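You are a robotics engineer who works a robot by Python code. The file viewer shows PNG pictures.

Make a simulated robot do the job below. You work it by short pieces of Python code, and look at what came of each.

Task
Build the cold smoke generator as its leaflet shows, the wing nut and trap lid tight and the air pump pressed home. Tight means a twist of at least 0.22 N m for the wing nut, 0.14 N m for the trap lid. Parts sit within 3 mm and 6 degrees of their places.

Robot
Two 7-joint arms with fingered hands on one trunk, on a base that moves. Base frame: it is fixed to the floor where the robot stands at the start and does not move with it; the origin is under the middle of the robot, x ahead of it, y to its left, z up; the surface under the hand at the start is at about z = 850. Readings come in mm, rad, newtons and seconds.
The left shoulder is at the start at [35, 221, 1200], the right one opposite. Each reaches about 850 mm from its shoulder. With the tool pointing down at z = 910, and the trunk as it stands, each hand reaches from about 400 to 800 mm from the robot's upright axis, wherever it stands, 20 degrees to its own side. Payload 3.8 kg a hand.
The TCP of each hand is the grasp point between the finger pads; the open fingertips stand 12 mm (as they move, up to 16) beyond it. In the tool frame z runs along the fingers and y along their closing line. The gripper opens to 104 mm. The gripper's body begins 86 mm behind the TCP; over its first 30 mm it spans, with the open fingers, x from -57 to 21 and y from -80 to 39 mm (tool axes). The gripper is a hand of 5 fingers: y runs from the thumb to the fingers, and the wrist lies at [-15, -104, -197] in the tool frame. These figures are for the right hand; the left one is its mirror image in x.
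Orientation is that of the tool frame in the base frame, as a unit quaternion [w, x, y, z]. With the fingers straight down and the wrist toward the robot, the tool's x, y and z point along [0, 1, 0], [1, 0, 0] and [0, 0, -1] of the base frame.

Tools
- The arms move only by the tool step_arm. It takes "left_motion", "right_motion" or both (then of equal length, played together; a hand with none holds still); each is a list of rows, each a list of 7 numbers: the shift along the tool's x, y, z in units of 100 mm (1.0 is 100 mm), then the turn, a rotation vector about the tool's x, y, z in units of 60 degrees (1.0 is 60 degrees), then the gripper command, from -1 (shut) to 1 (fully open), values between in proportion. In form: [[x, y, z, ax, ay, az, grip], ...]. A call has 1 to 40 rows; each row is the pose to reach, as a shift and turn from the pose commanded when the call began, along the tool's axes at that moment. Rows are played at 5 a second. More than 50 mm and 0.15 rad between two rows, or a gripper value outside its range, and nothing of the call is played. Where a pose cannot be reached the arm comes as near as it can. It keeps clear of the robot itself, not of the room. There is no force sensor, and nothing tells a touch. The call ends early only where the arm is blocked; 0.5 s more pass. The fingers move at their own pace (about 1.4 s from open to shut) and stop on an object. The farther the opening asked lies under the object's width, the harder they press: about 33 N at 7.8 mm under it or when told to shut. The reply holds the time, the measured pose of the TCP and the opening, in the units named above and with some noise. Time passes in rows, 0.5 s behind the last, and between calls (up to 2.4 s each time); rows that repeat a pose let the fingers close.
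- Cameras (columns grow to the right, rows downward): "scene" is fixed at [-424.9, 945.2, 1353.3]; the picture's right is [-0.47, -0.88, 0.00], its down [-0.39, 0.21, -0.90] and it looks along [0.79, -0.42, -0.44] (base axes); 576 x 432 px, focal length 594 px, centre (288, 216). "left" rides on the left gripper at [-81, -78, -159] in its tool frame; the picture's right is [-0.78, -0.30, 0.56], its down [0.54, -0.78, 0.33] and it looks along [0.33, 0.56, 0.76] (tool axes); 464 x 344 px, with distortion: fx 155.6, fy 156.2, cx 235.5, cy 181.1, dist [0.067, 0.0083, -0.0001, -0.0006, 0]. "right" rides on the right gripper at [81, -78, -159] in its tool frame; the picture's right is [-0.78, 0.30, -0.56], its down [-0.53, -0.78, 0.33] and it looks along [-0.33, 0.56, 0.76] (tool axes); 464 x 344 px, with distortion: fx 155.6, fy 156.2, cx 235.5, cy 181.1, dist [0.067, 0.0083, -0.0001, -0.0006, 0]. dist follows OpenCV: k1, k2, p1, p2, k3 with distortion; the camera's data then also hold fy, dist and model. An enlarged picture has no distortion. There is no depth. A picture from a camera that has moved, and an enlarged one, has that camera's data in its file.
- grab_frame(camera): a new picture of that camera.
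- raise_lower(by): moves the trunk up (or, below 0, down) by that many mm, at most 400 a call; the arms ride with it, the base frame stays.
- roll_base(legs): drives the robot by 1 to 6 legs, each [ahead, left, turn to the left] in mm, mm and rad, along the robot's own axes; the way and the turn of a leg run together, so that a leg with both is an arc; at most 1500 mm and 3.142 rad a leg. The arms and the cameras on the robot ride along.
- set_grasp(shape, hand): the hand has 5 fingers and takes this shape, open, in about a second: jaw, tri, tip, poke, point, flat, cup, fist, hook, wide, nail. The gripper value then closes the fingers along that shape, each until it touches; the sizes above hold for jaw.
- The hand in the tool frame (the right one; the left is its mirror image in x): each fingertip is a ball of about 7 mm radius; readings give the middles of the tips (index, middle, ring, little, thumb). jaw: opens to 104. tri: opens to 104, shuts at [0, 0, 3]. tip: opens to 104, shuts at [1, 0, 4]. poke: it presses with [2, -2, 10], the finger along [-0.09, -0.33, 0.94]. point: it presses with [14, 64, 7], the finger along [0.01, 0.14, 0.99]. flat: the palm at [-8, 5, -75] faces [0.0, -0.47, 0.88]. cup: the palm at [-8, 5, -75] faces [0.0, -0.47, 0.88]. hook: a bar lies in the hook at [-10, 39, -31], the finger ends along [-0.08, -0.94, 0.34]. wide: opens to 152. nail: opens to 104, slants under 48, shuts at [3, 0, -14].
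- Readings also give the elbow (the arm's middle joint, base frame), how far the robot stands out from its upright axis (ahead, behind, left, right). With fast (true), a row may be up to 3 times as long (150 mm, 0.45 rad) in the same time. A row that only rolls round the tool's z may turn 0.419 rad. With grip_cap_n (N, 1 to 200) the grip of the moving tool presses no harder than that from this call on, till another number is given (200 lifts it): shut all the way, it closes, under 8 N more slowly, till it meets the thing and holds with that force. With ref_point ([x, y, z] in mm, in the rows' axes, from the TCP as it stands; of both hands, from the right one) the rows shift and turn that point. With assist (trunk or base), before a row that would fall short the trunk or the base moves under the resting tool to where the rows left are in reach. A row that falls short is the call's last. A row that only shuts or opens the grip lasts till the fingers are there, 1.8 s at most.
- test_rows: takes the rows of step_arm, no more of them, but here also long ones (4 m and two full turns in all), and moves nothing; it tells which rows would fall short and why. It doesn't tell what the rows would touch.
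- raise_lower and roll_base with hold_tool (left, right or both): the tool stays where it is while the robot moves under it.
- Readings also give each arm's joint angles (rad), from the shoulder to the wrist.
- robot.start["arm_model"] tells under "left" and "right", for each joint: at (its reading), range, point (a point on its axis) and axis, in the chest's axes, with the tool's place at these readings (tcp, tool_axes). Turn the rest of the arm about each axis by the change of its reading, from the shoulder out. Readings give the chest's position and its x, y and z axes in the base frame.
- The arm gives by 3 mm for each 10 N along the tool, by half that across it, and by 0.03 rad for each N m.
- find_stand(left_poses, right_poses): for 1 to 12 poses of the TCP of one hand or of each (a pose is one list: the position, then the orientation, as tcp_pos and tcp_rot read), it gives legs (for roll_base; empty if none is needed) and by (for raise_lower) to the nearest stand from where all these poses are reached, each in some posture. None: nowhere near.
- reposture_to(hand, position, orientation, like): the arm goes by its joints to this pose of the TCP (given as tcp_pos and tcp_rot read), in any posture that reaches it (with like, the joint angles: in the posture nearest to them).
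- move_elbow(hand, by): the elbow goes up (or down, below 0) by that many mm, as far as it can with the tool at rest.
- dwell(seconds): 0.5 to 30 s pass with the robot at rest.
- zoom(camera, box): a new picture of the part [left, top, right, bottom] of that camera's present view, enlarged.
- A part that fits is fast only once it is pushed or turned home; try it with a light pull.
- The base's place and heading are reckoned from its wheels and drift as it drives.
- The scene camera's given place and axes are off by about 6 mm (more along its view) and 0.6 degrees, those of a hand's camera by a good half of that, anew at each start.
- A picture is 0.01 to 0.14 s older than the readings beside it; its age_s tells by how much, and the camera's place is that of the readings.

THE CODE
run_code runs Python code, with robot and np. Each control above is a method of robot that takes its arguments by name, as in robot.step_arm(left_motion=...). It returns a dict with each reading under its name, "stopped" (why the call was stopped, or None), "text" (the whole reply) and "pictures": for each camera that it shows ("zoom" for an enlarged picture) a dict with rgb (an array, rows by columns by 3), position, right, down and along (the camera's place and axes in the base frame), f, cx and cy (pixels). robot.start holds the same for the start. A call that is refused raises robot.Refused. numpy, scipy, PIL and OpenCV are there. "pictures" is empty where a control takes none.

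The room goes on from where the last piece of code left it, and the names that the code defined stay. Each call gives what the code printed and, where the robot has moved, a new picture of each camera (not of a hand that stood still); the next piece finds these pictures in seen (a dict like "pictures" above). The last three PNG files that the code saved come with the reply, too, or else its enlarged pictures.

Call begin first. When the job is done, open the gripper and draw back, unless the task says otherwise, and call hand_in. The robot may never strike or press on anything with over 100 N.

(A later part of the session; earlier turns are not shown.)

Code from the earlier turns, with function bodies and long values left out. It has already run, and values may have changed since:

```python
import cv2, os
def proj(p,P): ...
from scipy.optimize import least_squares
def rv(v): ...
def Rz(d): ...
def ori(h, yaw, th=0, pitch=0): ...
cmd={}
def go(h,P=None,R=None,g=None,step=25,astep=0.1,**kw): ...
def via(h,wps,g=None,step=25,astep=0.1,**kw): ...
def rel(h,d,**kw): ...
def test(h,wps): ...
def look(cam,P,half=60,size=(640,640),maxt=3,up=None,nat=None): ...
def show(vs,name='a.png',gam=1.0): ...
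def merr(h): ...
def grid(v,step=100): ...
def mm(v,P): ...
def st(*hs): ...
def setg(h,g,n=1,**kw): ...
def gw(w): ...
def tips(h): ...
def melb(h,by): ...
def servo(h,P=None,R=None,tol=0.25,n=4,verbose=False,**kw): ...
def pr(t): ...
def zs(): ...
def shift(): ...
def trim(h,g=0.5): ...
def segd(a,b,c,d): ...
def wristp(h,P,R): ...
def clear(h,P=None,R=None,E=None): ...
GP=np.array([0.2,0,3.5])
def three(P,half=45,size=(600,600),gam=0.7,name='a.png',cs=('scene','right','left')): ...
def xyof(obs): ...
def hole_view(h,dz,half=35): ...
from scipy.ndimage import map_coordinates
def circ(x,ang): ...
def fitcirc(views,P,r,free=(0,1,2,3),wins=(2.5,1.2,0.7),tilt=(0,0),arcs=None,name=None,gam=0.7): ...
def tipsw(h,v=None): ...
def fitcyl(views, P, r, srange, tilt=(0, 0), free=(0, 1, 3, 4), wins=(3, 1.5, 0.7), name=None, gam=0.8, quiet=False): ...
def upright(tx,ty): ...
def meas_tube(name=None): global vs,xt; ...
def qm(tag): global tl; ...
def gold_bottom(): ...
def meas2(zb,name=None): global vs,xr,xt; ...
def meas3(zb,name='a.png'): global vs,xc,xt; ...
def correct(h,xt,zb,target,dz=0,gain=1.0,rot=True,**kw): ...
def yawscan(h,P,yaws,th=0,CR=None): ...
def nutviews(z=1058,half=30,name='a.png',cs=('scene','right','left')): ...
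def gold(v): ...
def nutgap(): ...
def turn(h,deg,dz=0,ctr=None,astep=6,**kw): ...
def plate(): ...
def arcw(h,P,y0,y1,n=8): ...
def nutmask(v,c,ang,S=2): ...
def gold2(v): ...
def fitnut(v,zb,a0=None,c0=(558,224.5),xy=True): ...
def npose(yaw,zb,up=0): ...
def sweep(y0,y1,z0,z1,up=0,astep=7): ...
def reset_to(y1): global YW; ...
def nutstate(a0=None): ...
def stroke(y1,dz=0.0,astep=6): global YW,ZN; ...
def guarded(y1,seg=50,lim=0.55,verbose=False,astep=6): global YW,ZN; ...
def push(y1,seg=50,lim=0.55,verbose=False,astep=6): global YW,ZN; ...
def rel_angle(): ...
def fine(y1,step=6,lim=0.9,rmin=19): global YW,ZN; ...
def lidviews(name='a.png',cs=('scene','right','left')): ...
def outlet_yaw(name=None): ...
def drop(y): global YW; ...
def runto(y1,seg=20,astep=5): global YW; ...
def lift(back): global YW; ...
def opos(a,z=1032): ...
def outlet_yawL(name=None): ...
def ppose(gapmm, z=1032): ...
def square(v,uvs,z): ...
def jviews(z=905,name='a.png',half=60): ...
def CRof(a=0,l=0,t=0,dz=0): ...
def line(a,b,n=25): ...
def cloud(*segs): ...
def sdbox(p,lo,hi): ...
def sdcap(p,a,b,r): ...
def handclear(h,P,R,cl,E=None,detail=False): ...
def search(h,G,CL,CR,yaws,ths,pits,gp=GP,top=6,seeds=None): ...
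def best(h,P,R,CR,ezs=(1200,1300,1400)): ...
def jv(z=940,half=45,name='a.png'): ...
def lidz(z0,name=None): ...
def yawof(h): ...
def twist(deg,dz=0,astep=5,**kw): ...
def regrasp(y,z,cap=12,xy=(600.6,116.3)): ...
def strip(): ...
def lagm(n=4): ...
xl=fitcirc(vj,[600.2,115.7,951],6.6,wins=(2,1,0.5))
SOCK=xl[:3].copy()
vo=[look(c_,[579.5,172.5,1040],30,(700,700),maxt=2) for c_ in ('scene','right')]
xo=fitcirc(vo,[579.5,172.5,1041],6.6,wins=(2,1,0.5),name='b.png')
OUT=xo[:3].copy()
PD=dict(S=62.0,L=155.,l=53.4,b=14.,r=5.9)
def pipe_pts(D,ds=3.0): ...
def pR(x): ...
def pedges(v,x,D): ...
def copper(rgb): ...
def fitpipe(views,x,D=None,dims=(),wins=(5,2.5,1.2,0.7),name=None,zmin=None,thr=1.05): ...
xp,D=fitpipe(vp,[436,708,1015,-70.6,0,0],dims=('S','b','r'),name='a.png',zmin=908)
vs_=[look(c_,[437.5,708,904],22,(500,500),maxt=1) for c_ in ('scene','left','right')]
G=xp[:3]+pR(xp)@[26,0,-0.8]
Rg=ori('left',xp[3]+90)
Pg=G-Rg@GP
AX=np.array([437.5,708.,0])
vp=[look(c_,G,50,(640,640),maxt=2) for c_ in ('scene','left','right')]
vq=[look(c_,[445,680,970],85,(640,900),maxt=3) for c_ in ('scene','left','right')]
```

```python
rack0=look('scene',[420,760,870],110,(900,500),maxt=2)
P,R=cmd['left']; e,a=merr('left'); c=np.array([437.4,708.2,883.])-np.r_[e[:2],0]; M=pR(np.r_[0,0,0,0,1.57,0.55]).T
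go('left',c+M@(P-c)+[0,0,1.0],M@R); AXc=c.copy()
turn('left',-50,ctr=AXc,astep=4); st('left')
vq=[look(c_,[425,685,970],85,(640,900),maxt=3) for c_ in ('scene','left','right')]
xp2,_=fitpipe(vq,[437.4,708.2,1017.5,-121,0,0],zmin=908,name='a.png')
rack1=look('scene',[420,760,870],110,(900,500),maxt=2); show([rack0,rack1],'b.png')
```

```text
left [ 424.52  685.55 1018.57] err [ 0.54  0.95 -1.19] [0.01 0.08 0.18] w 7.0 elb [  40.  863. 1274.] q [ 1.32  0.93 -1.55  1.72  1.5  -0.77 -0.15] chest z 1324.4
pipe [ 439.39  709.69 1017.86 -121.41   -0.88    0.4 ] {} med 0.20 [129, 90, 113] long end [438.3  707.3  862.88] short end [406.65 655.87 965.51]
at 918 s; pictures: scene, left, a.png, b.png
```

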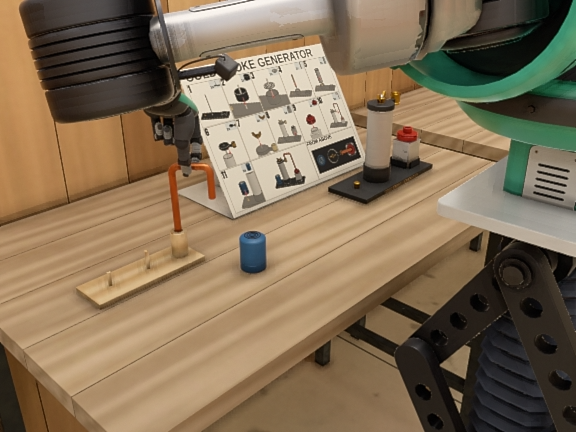

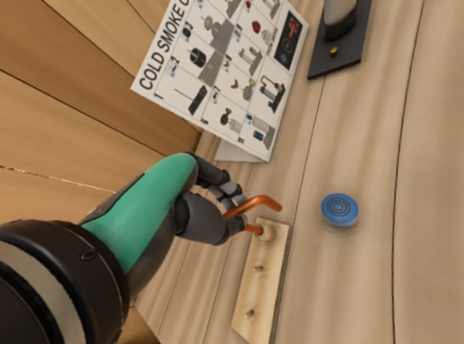

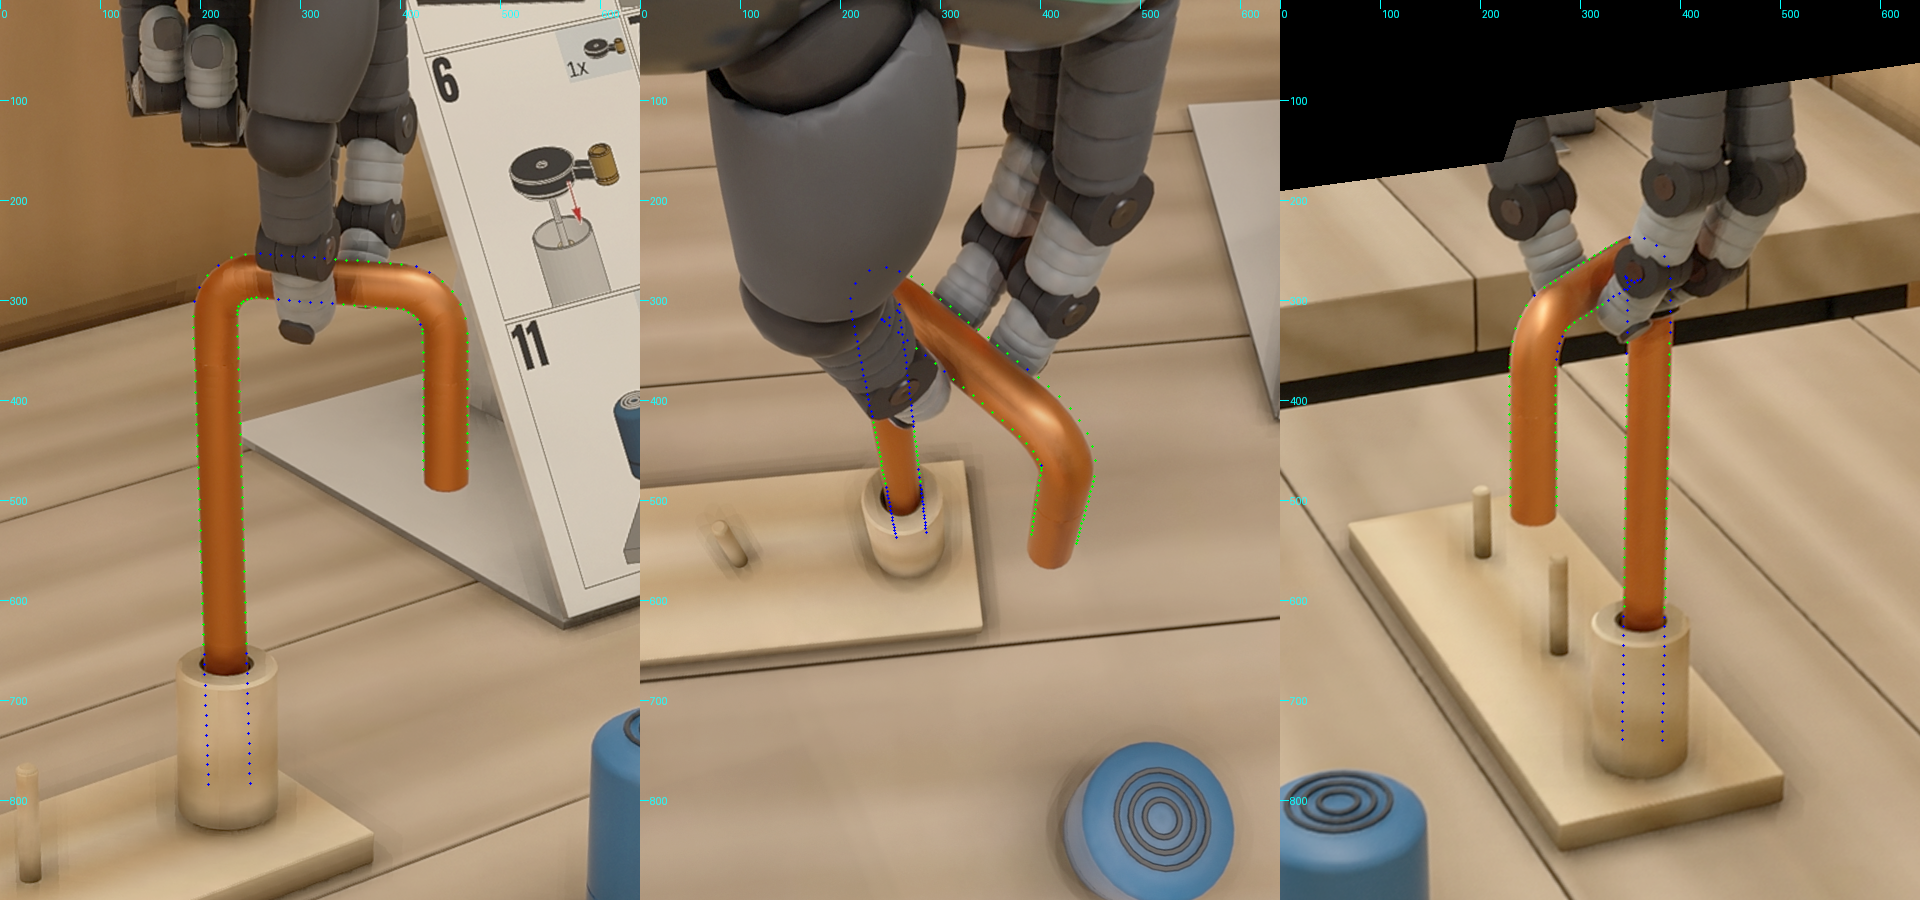

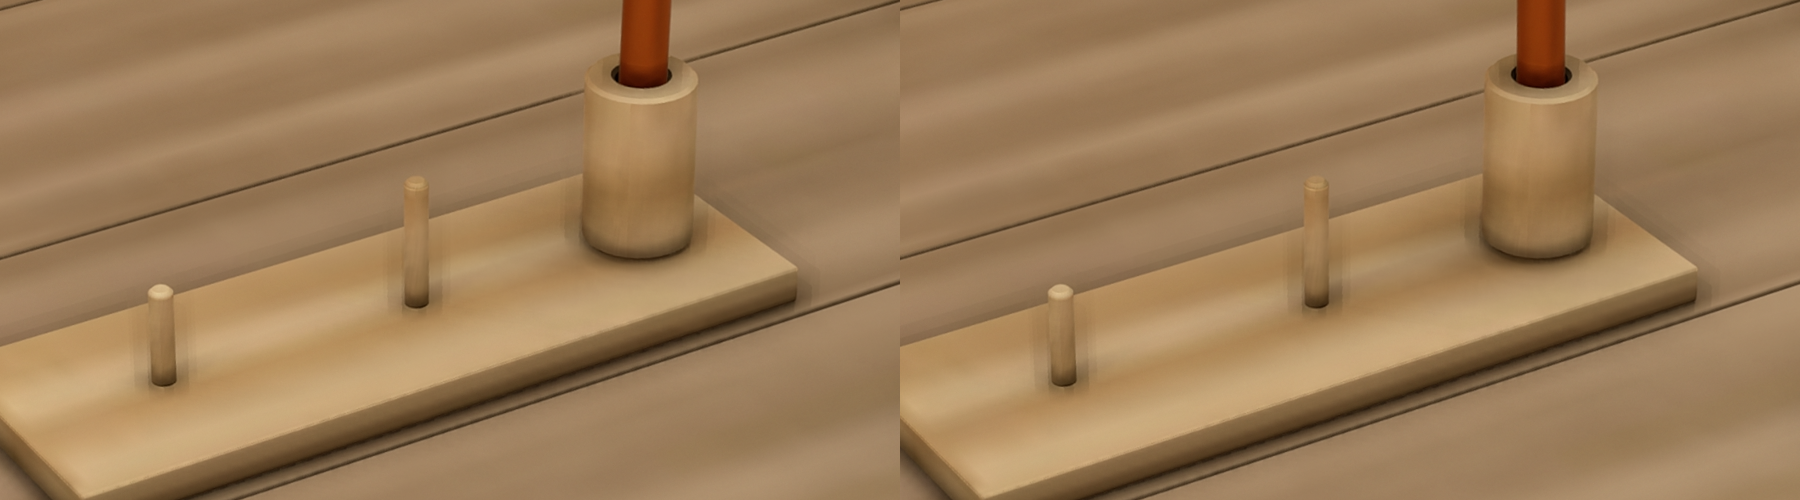

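```python
rel('left',[-1.2,-1.0,0]); AXc=np.array([437.4,708.2,0])-[0.5,0.6,0]
turn('left',-57,dz=-0.7,ctr=AXc,astep=4); st('left')
setg('left',gw(45),3); rel('left',[0,0,45],step=15)
go('left',np.array([330,800,1130.]),ori('left',-30,20)); st('left')
vq=[look(c_,[410,705,970],85,(640,900),maxt=3) for c_ in ('scene','left','right')]
xp2,_=fitpipe(vq,[433.5,708.2,1016.8,-178,0,-1.6],zmin=908,name='a.png')
```

```text
left [ 410.29  708.23 1017.98] err [ 1.22  1.86 -1.08] [-0.38  0.09  0.15] w 7.0 elb [ 101.  829. 1257.] q [ 1.27  0.68 -1.4   1.2   2.01 -1.4  -1.47] chest z 1324.7
left [ 329.35  802.   1129.69] err [-0.65  2.   -0.31] [-0.24 -0.16  0.1 ] w 42.6 elb [ -46.  883. 1304.] q [ 1.38  1.24 -1.36  1.6   2.14 -1.21 -0.55] chest z 1321.4
pipe [ 433.31  707.73 1015.36 -178.98    0.28   -1.22] {} med 0.13 [110, 135, 118] long end [436.6 708.5 860.4] short end [372.37 706.89 960.65]
at 927 s; pictures: scene, left, a.png
```

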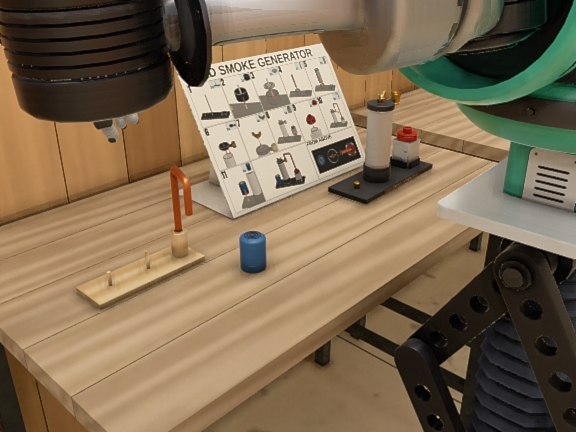

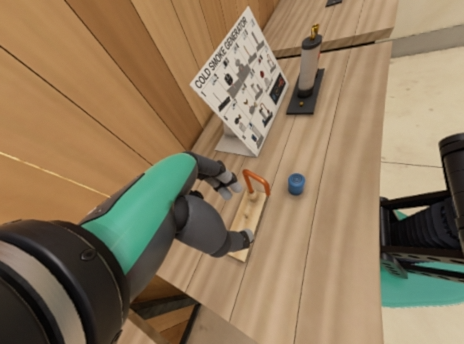

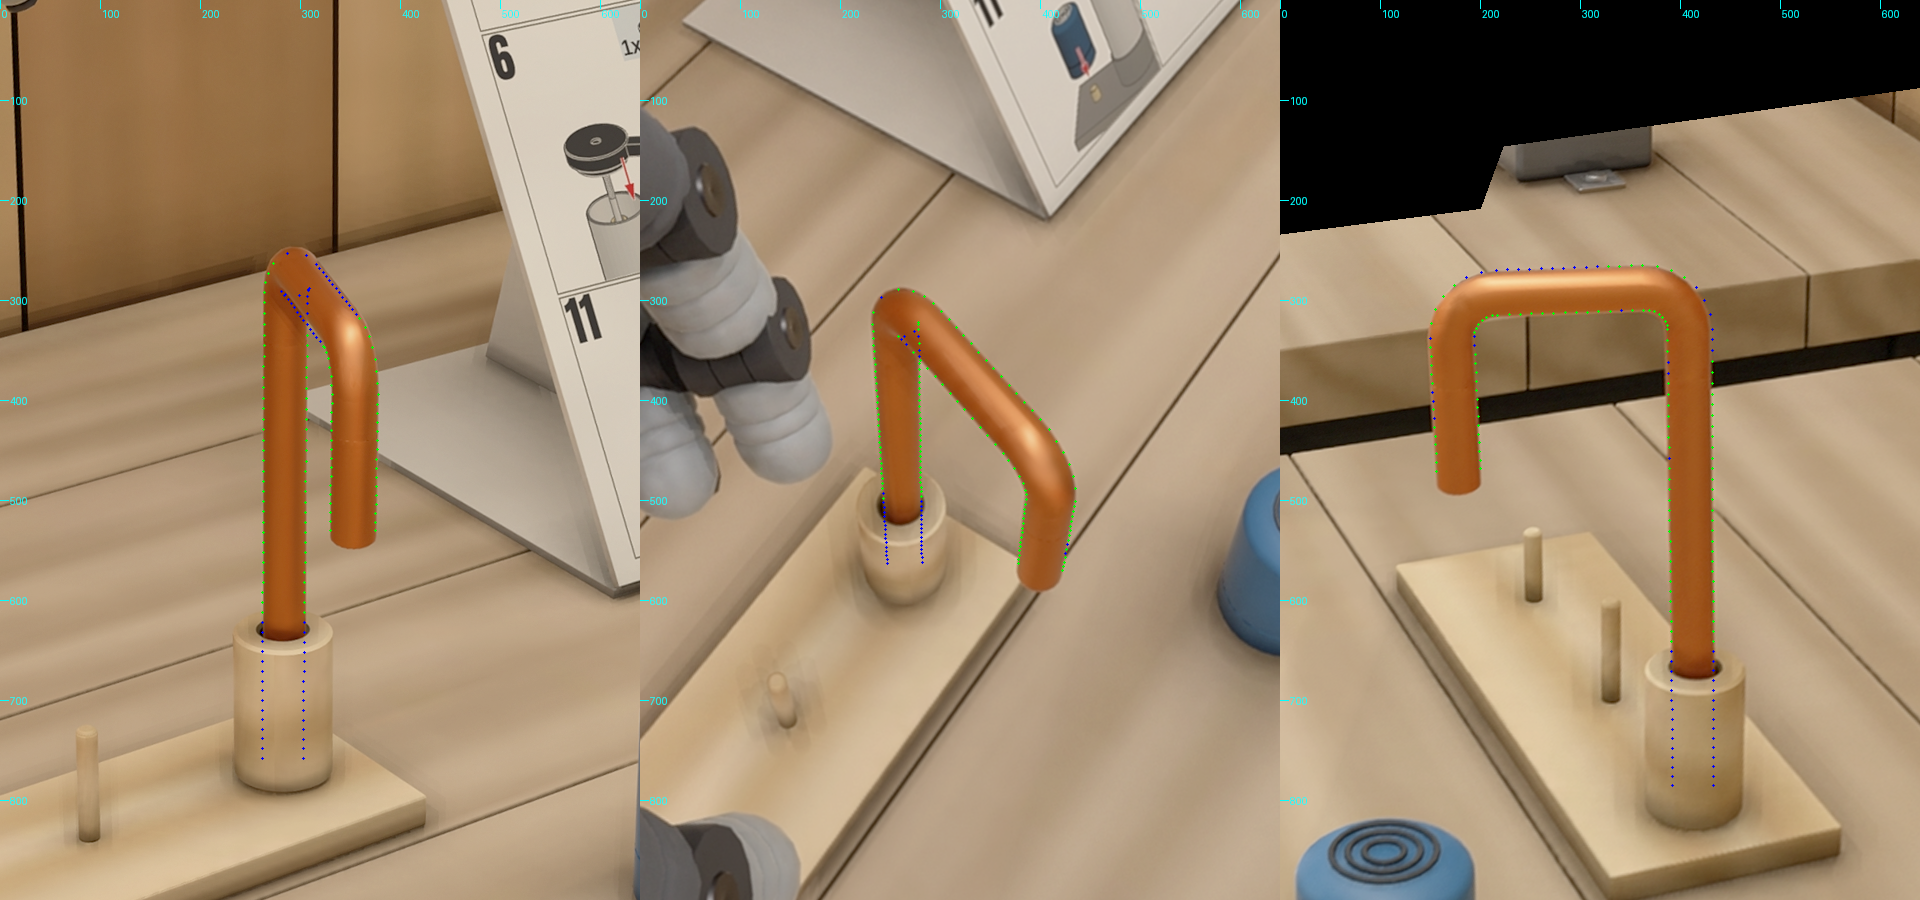

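```python
xp=xp2.copy()
go('left',np.array([290,900,1120.]),ori('left',-10,25)); st('left')
G=xp[:3]+pR(xp)@[25,0,-0.8]; Rg=ori('right',xp[3]+270); Pg=G-Rg@GP; print(G)
setg('right',gw(42),1)
wps=[(np.array([450,200,1120.]),ori('right',55,10)),(np.array([430,450,1110.]),ori('right',75,0)),(Pg+[0,0,70],Rg),(Pg+[0,0,22],Rg)]
print(test('right',wps+[(Pg,Rg),(Pg+[0,0,70],Rg)]))
via('right',wps); st('right')
vq=[look(c_,[410,705,990],70,(640,800),maxt=3) for c_ in ('scene','left','right')]
xp2,_=fitpipe(vq,xp,zmin=908,name='a.png'); xp3,_=fitpipe([vq[0],vq[2]],xp,zmin=908)
```

```text
left [ 291.23  903.27 1118.54] err [ 1.23  3.27 -1.46] [-0.06 -0.12 -0.06] w 42.6 elb [ -98.  882. 1308.] q [ 1.3   1.41 -1.33  1.47  2.23 -1.16 -0.52] chest z 1321.4
[ 408.33  707.29 1014.03]
every row is in reach
right fingertips at the last pose, as now bent (base frame): [[400.0, 736.0, 1084.0], [416.0, 736.0, 1084.0], [434.0, 701.0, 1144.0], [445.0, 701.0, 1150.0], [409.0, 679.0, 1085.0]]
right [ 408.93  705.71 1040.2 ] err [ 0.4  -1.58  0.67] [-0.03  0.33 -0.32] w 42.3 elb [ 374.  273. 1264.] q [ 1.37  0.14 -1.53  1.26  1.44 -0.87 -0.1 ] chest z 1323.7
pipe [ 434.88  710.4  1015.26 -178.47   -1.32    0.07] {} med 0.16 [52, 75, 116] long end [434.69 706.82 860.3 ] short end [372.74 707.52 961.98]
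pipe [ 433.69  709.47 1017.93 -177.99   -0.84   -0.55] {} med 0.18 [106, 116] long end [435.18 707.21 862.95] short end [372.15 706.51 963.97]
at 937 s; pictures: scene, right, left, a.png
```

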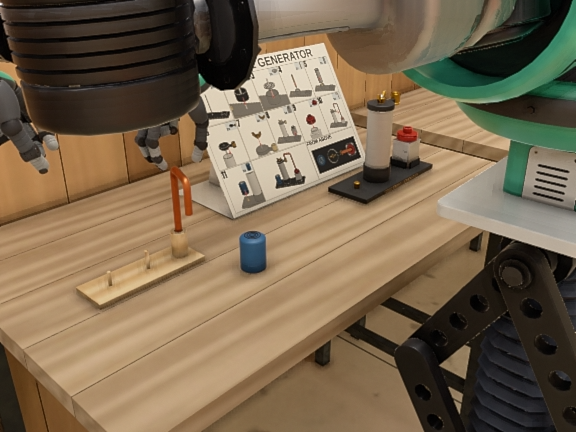

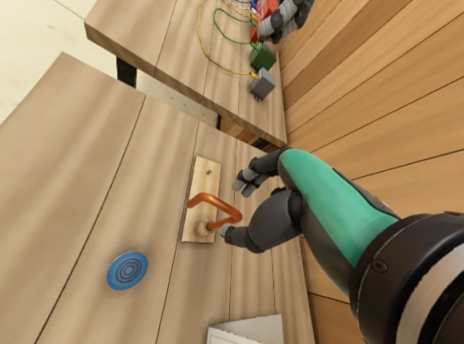

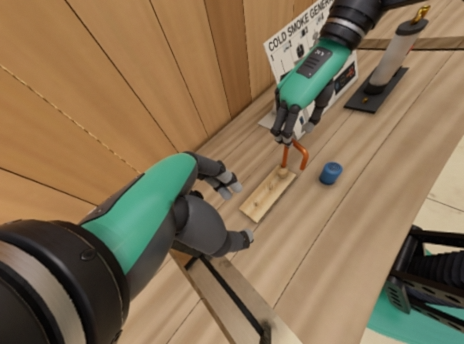

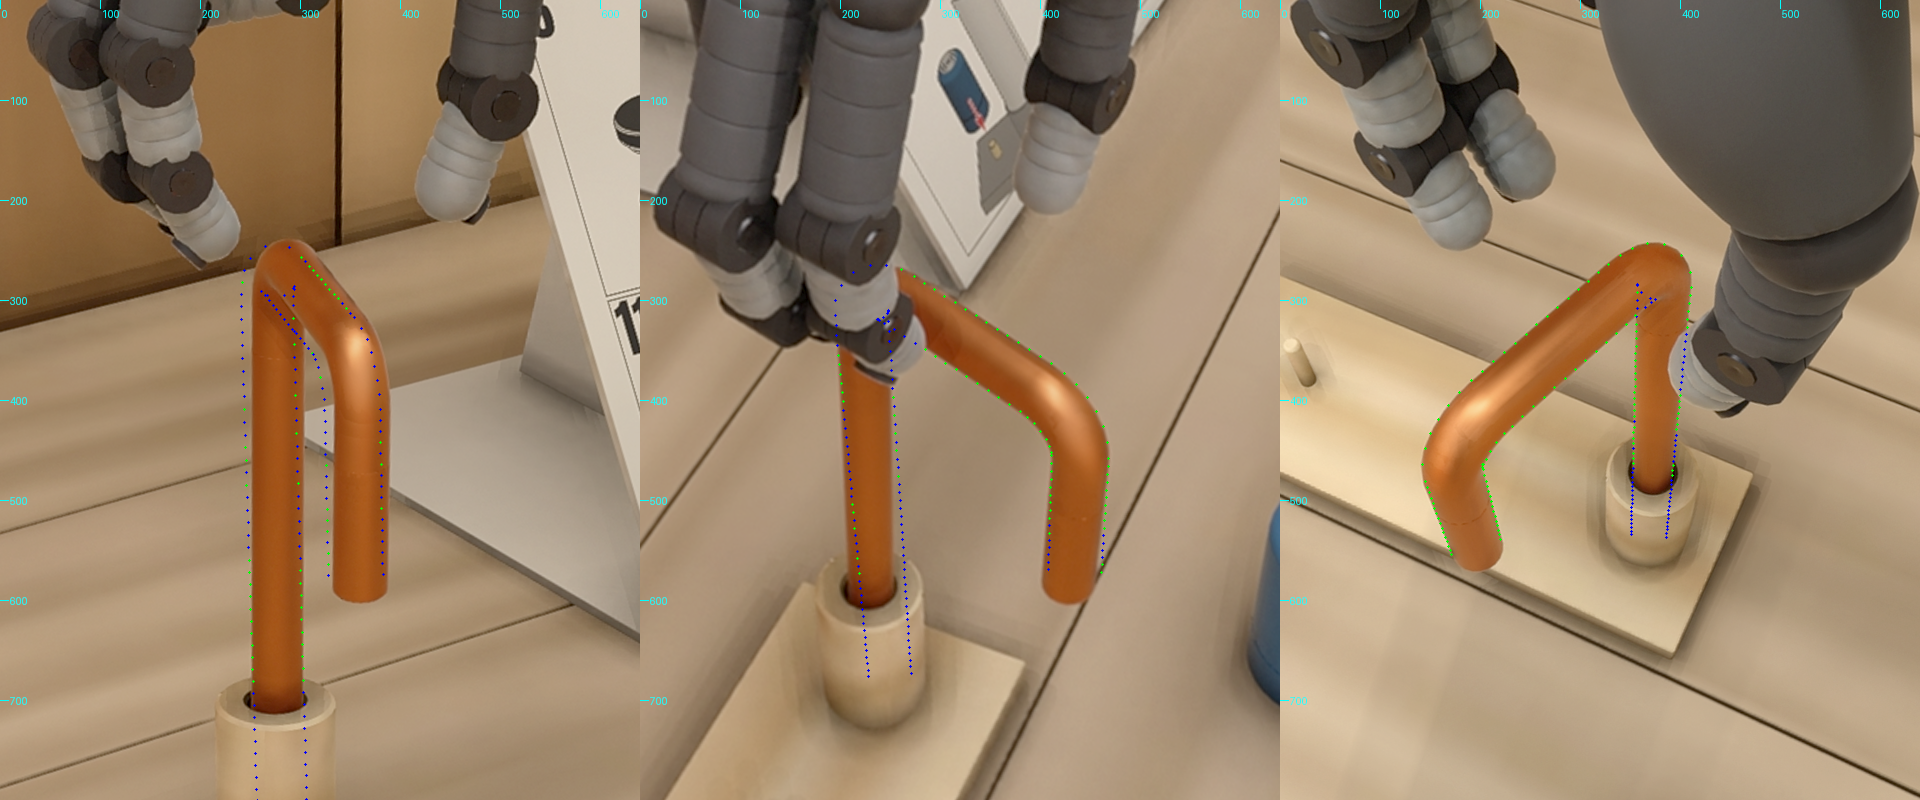

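```python
go('right',Pg+[0,2.2,-0.3],Rg,step=10); setg('right',gw(24),2); st('right'); print(tipsw('right')[[0,1,4]])
vp=[look(c_,G,40,(640,640),maxt=2) for c_ in ('scene','left','right')]
out=[]
for v in vp:
    im=grid(v)
    for t in tipsw('right')[[0,1,4]]:
        q=proj(v,t[None])[0]; cv2.circle(im,(int(q[0]),int(q[1])),int(7/mm(v,t)),(0,255,0),1)
    for q in proj(v,pedges(v,xp,PD)[0]): cv2.circle(im,(int(q[0]),int(q[1])),1,(0,0,255),-1)
    out.append(im)
show(out,'a.png',.7)
```

```text
right [ 409.68  707.48 1016.75] err [ 1.15 -2.02 -0.47] [-0.1   0.15 -0.36] w 23.0 elb [ 372.  279. 1248.] q [ 1.33  0.12 -1.54  1.22  1.42 -0.84 -0.13] chest z 1323.7
[[ 401.05  726.28 1012.65]
 [ 418.35  726.48 1012.9 ]
 [ 409.9   688.18 1014.09]]
at 939 s; pictures: scene, right, a.png
```

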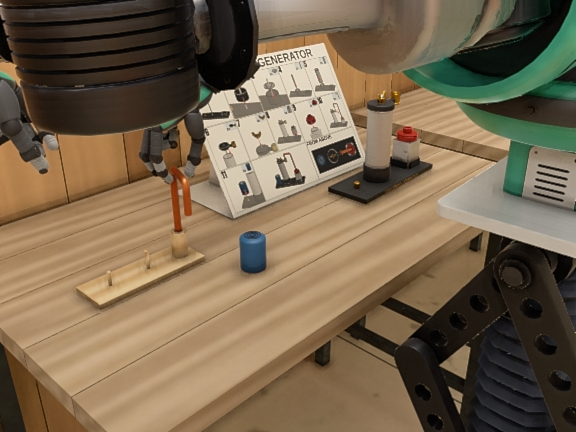

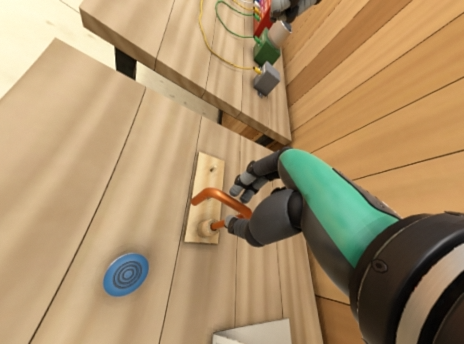

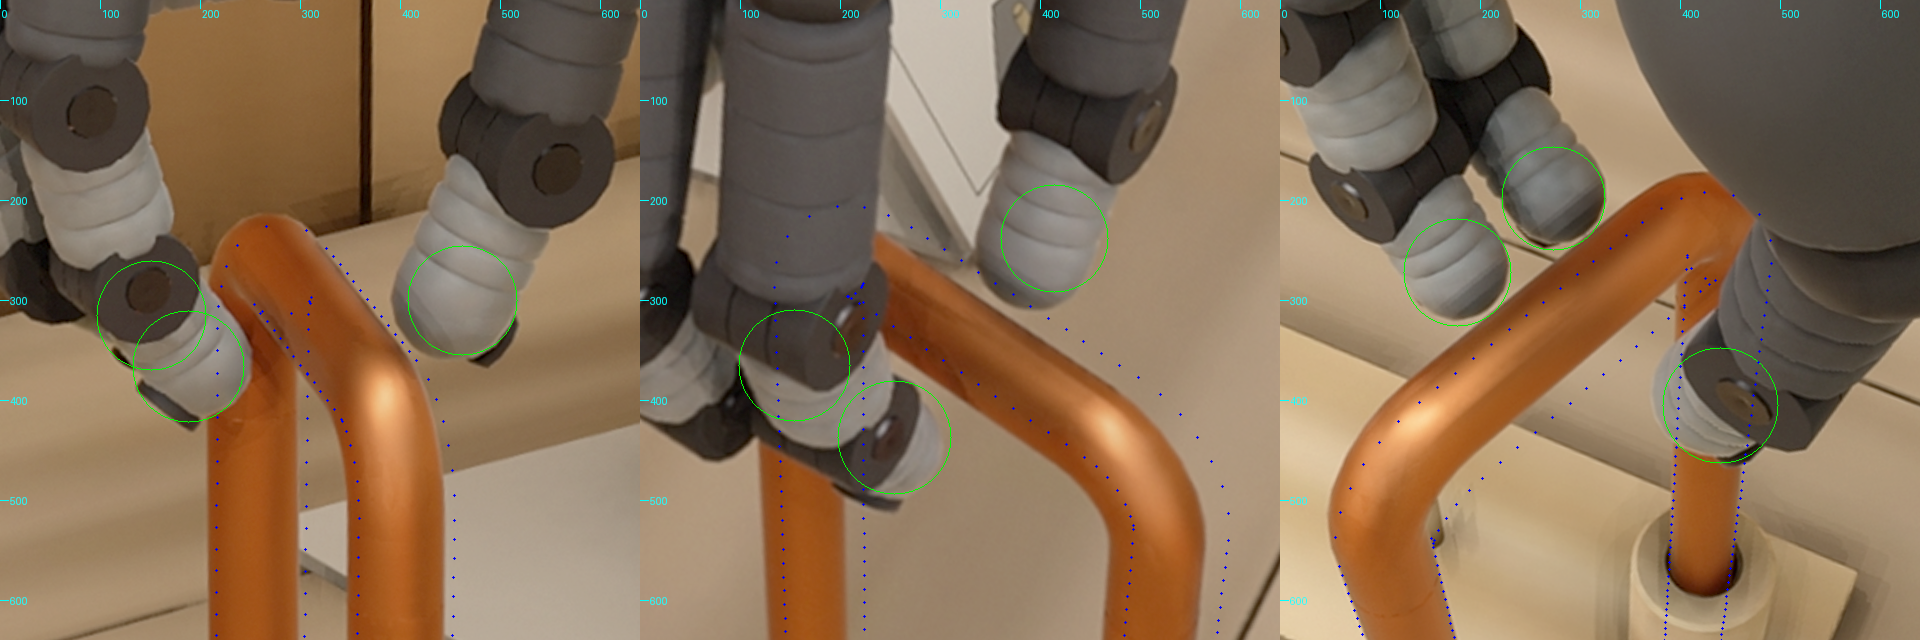

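```python
vq=[look(c_,[410,708,990],70,(640,800),maxt=3) for c_ in ('scene','left','right')]
x0=xp.copy(); x0[1]+=2.5
xa,_=fitpipe(vq,x0,zmin=908,name='a.png'); xb_,_=fitpipe([vq[0],vq[2]],xa,zmin=908); xc,_=fitpipe([vq[1],vq[2]],xa,zmin=908); xd,_=fitpipe([vq[0],vq[1]],xa,zmin=908)
```

```text
pipe [ 434.62  710.89 1015.34 -179.21   -1.58   -1.13] {} med 0.17 [68, 75, 88] long end [437.68 706.63 860.43] short end [373.59 708.54 960.77]
pipe [ 433.63  710.03 1017.78 -178.58   -1.04   -1.49] {} med 0.10 [115, 91] long end [437.67 707.22 862.86] short end [372.96 707.51 962.82]
pipe [ 434.43  711.11 1015.62 -178.83   -0.68   -1.58] {} med 0.09 [106, 99] long end [438.69 709.27 860.69] short end [373.84 709.19 960.55]
pipe [ 436.23  708.83 1012.64 -178.65   -0.89   -2.28] {} med 0.09 [113, 105] long end [442.4  706.42 857.78] short end [376.32 706.51 956.84]
at 939 s; pictures: a.png
```

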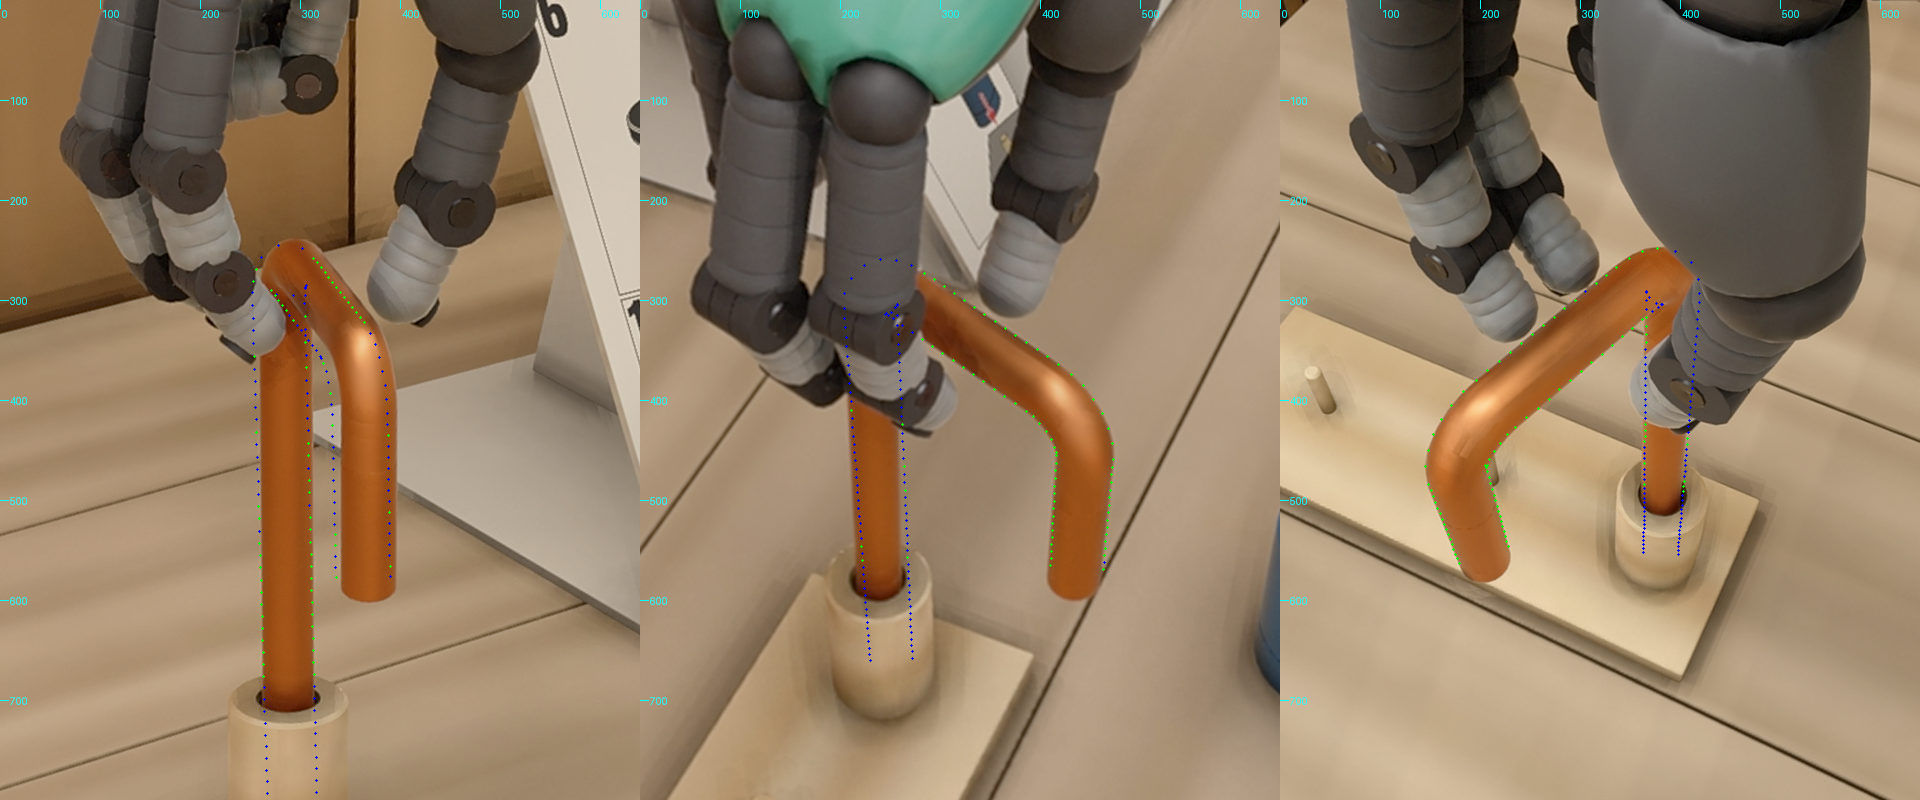

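```python
rel('right',[0,2.5,0.6]); setg('right',gw(18),1,grip_cap_n=6); setg('right',-1,4); st('right'); print(tips('right')[[0,1,4]])
vq=[look(c_,[410,708,980],80,(640,800),maxt=3) for c_ in ('scene','left','right')]
xa,_=fitpipe(vq,xa,zmin=908,name='a.png'); xb_,_=fitpipe([vq[0],vq[2]],xa,zmin=908); xc,_=fitpipe([vq[1],vq[2]],xa,zmin=908)
```

```text
right [ 409.87  709.23 1018.07] err [ 1.34 -2.77  0.25] [-0.1   0.35 -0.39] w 6.2 elb [ 371.  283. 1252.] q [ 1.33  0.11 -1.54  1.21  1.42 -0.84 -0.13] chest z 1323.7
[[  8.5  11.2   3.8]
 [ -8.6  10.3   4.4]
 [ -0.2 -12.3   2.9]]
pipe [ 435.42  708.15 1017.2  -182.14    0.07   -0.27] {} med 0.18 [85, 49, 98] long end [436.16 708.34 862.2 ] short end [373.62 710.53 963.51]
pipe [ 434.24  709.06 1017.92 -180.6    -0.61   -1.05] {} med 0.12 [115, 99] long end [437.07 707.4  862.95] short end [373.13 709.13 963.39]
pipe [ 434.73  710.28 1015.91 -180.78   -0.58   -1.63] {} med 0.11 [98, 98] long end [439.14 708.72 860.98] short end [374.18 710.58 960.77]
at 942 s; pictures: scene, right, a.png
```

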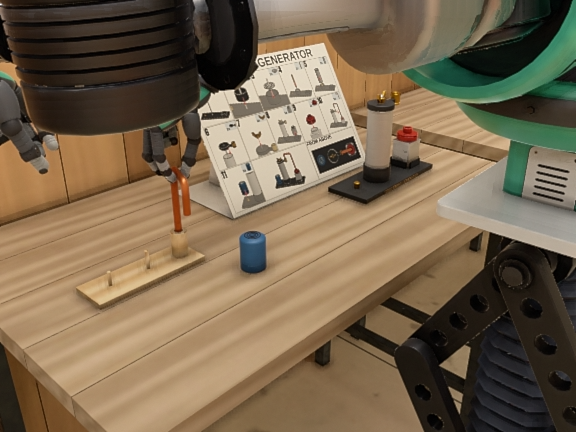

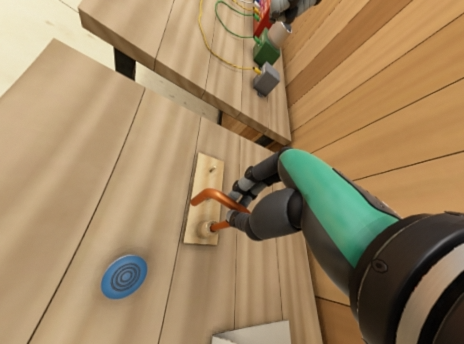

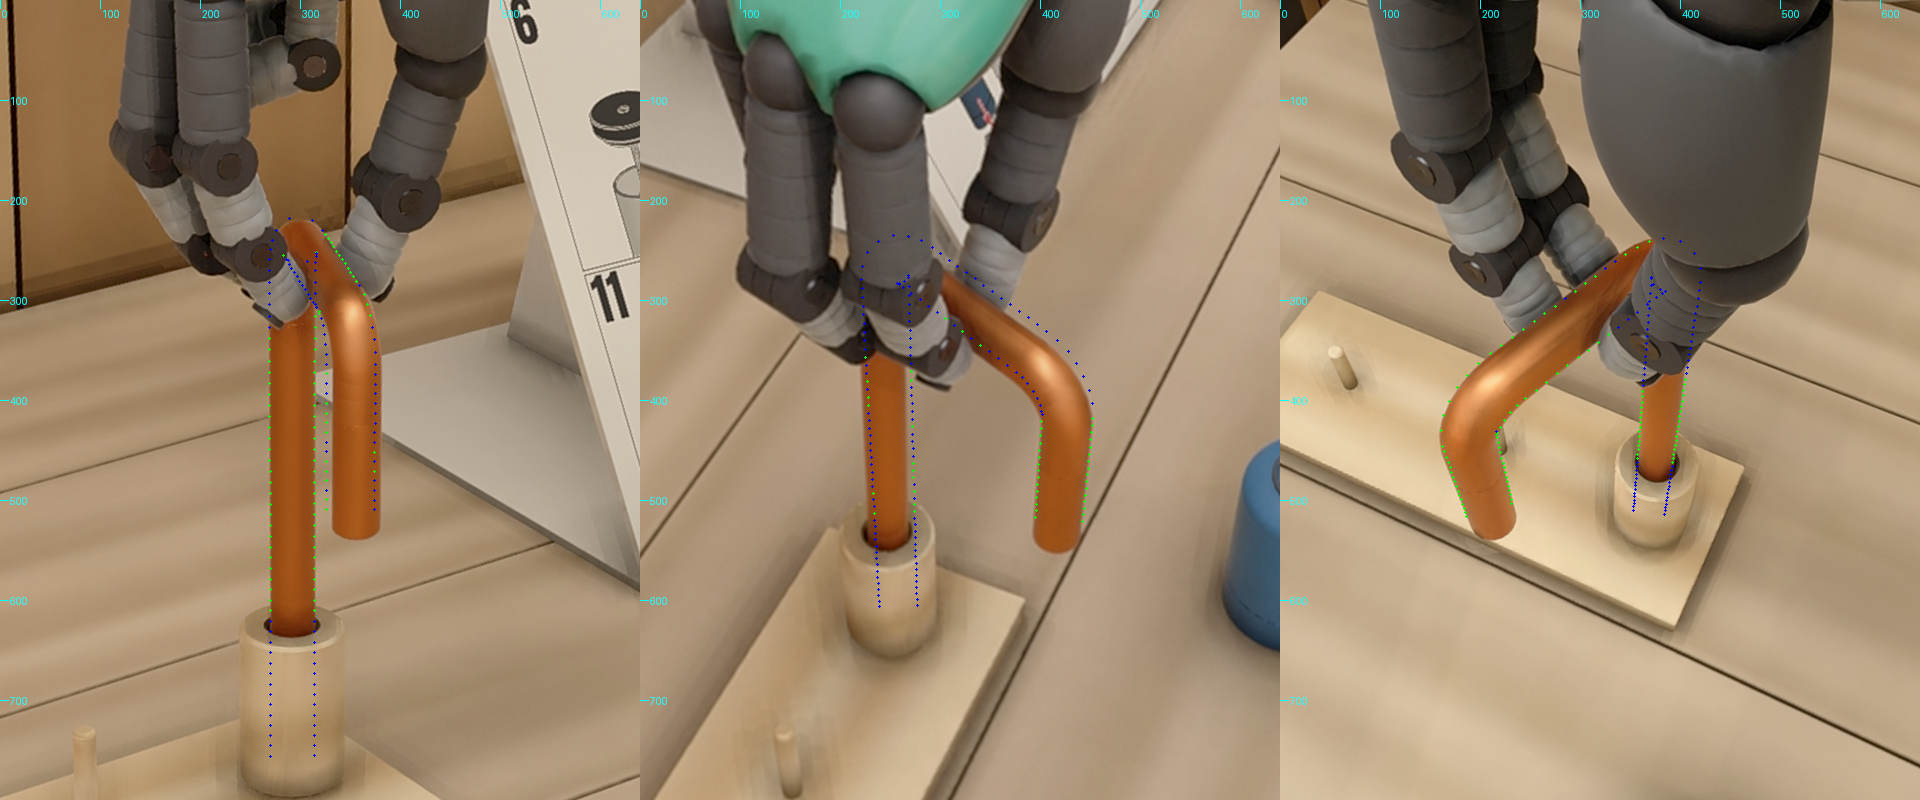

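```python
P,R=cmd['right']; e,a=merr('right'); c=np.array([437.4,708.2,883.])-np.r_[e[:2],0]; M=pR(np.r_[0,0,0,0,-0.4,-1.25]).T
go('right',c+M@(P-c)+[0,0,1.0],M@R)
rel('right',[0,0,20],step=5); st('right')
vq=[look(c_,[412,708,985],95,(640,900),maxt=3) for c_ in ('scene','left','right')]
xa,_=fitpipe(vq,[437.4,708.3,1037.5,-180.7,0,0],zmin=908,name='a.png')
rack1=look('scene',[420,760,870],110,(900,500),maxt=2); show([rack0,rack1],'b.png')
```

```text
right [ 412.36  709.78 1039.97] err [ 0.87 -1.27  0.57] [-0.04 -0.2   0.08] w 6.2 elb [ 374.  281. 1260.] q [ 1.35  0.12 -1.51  1.22  1.45 -0.88 -0.15] chest z 1323.7
pipe [ 436.79  709.67 1039.74 -180.29    0.08   -0.41] {} med 0.12 [44, 92, 115] long end [437.9  709.89 884.74] short end [375.07 710.06 985.9 ]
at 945 s; pictures: scene, right, a.png, b.png
```

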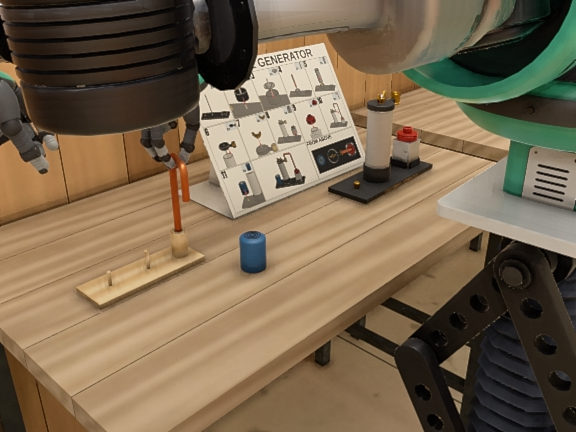

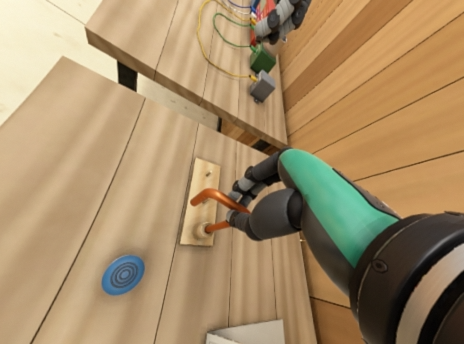

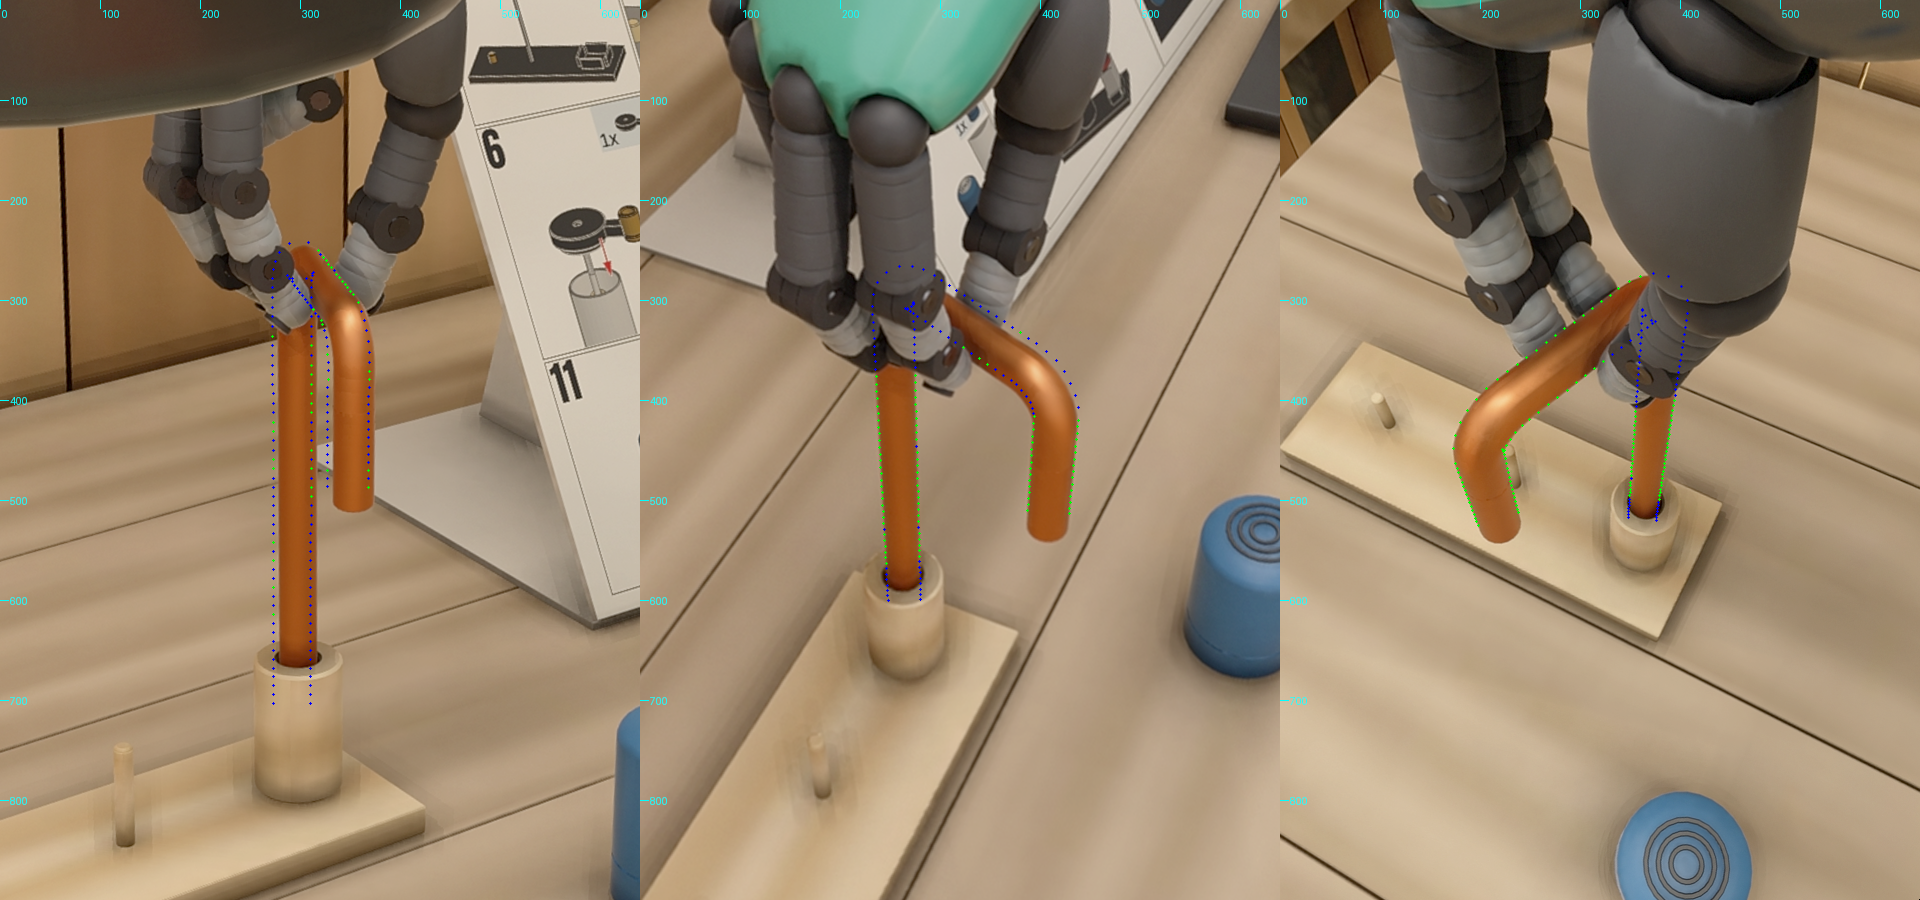

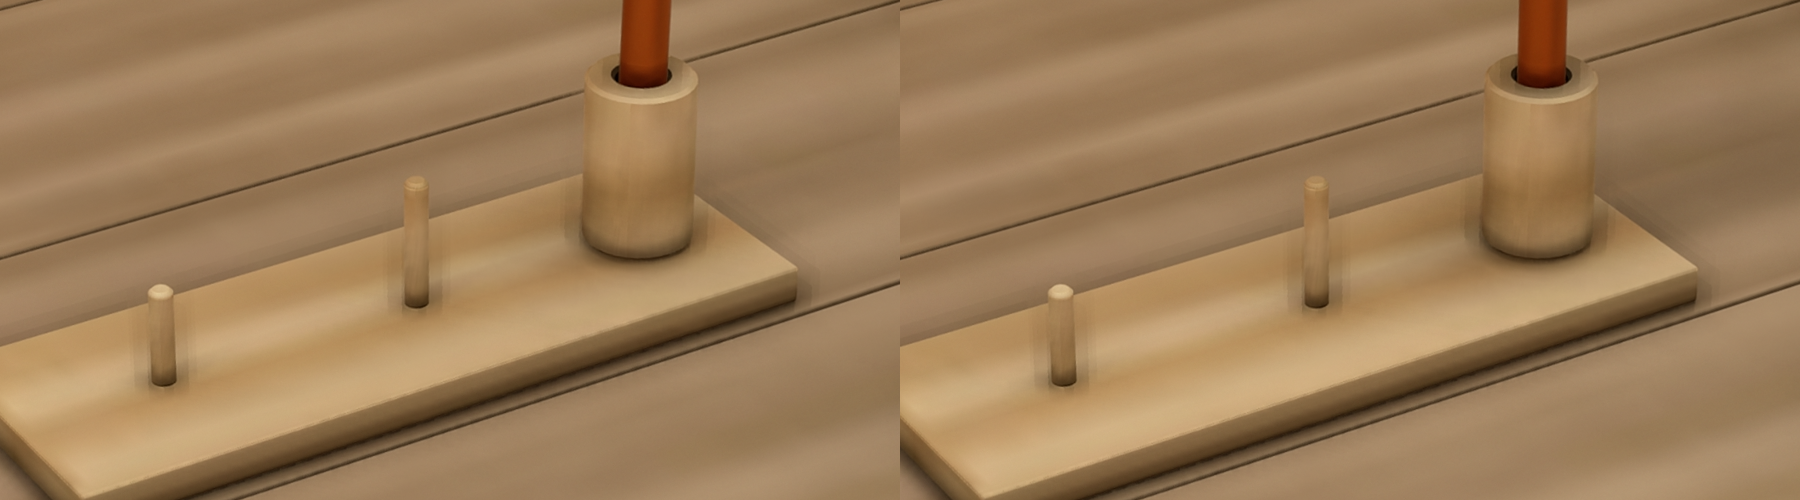

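```python
rel('right',[0,0,30],step=6); rel('right',[0,0,20],step=10); st('right')
vq=[look(c_,[412,708,1010],95,(640,900),maxt=3) for c_ in ('scene','left','right')]
xa,_=fitpipe(vq,[437.4,709,1089.5,-180.5,0,0],name='a.png')
```

```text
right [ 411.46  709.25 1088.87] err [-0.02 -1.8  -0.53] [ 0.04 -0.04  0.12] w 6.8 elb [ 377.  279. 1280.] q [ 1.43  0.13 -1.47  1.26  1.49 -0.95 -0.12] chest z 1325.4
pipe [ 436.39  710.3  1086.51 -179.19    0.07    0.85] {} med 0.12 [56, 143, 130] long end [434.11 710.49 931.52] short end [ 373.52  709.49 1034.03]
at 947 s; pictures: scene, right, a.png
```

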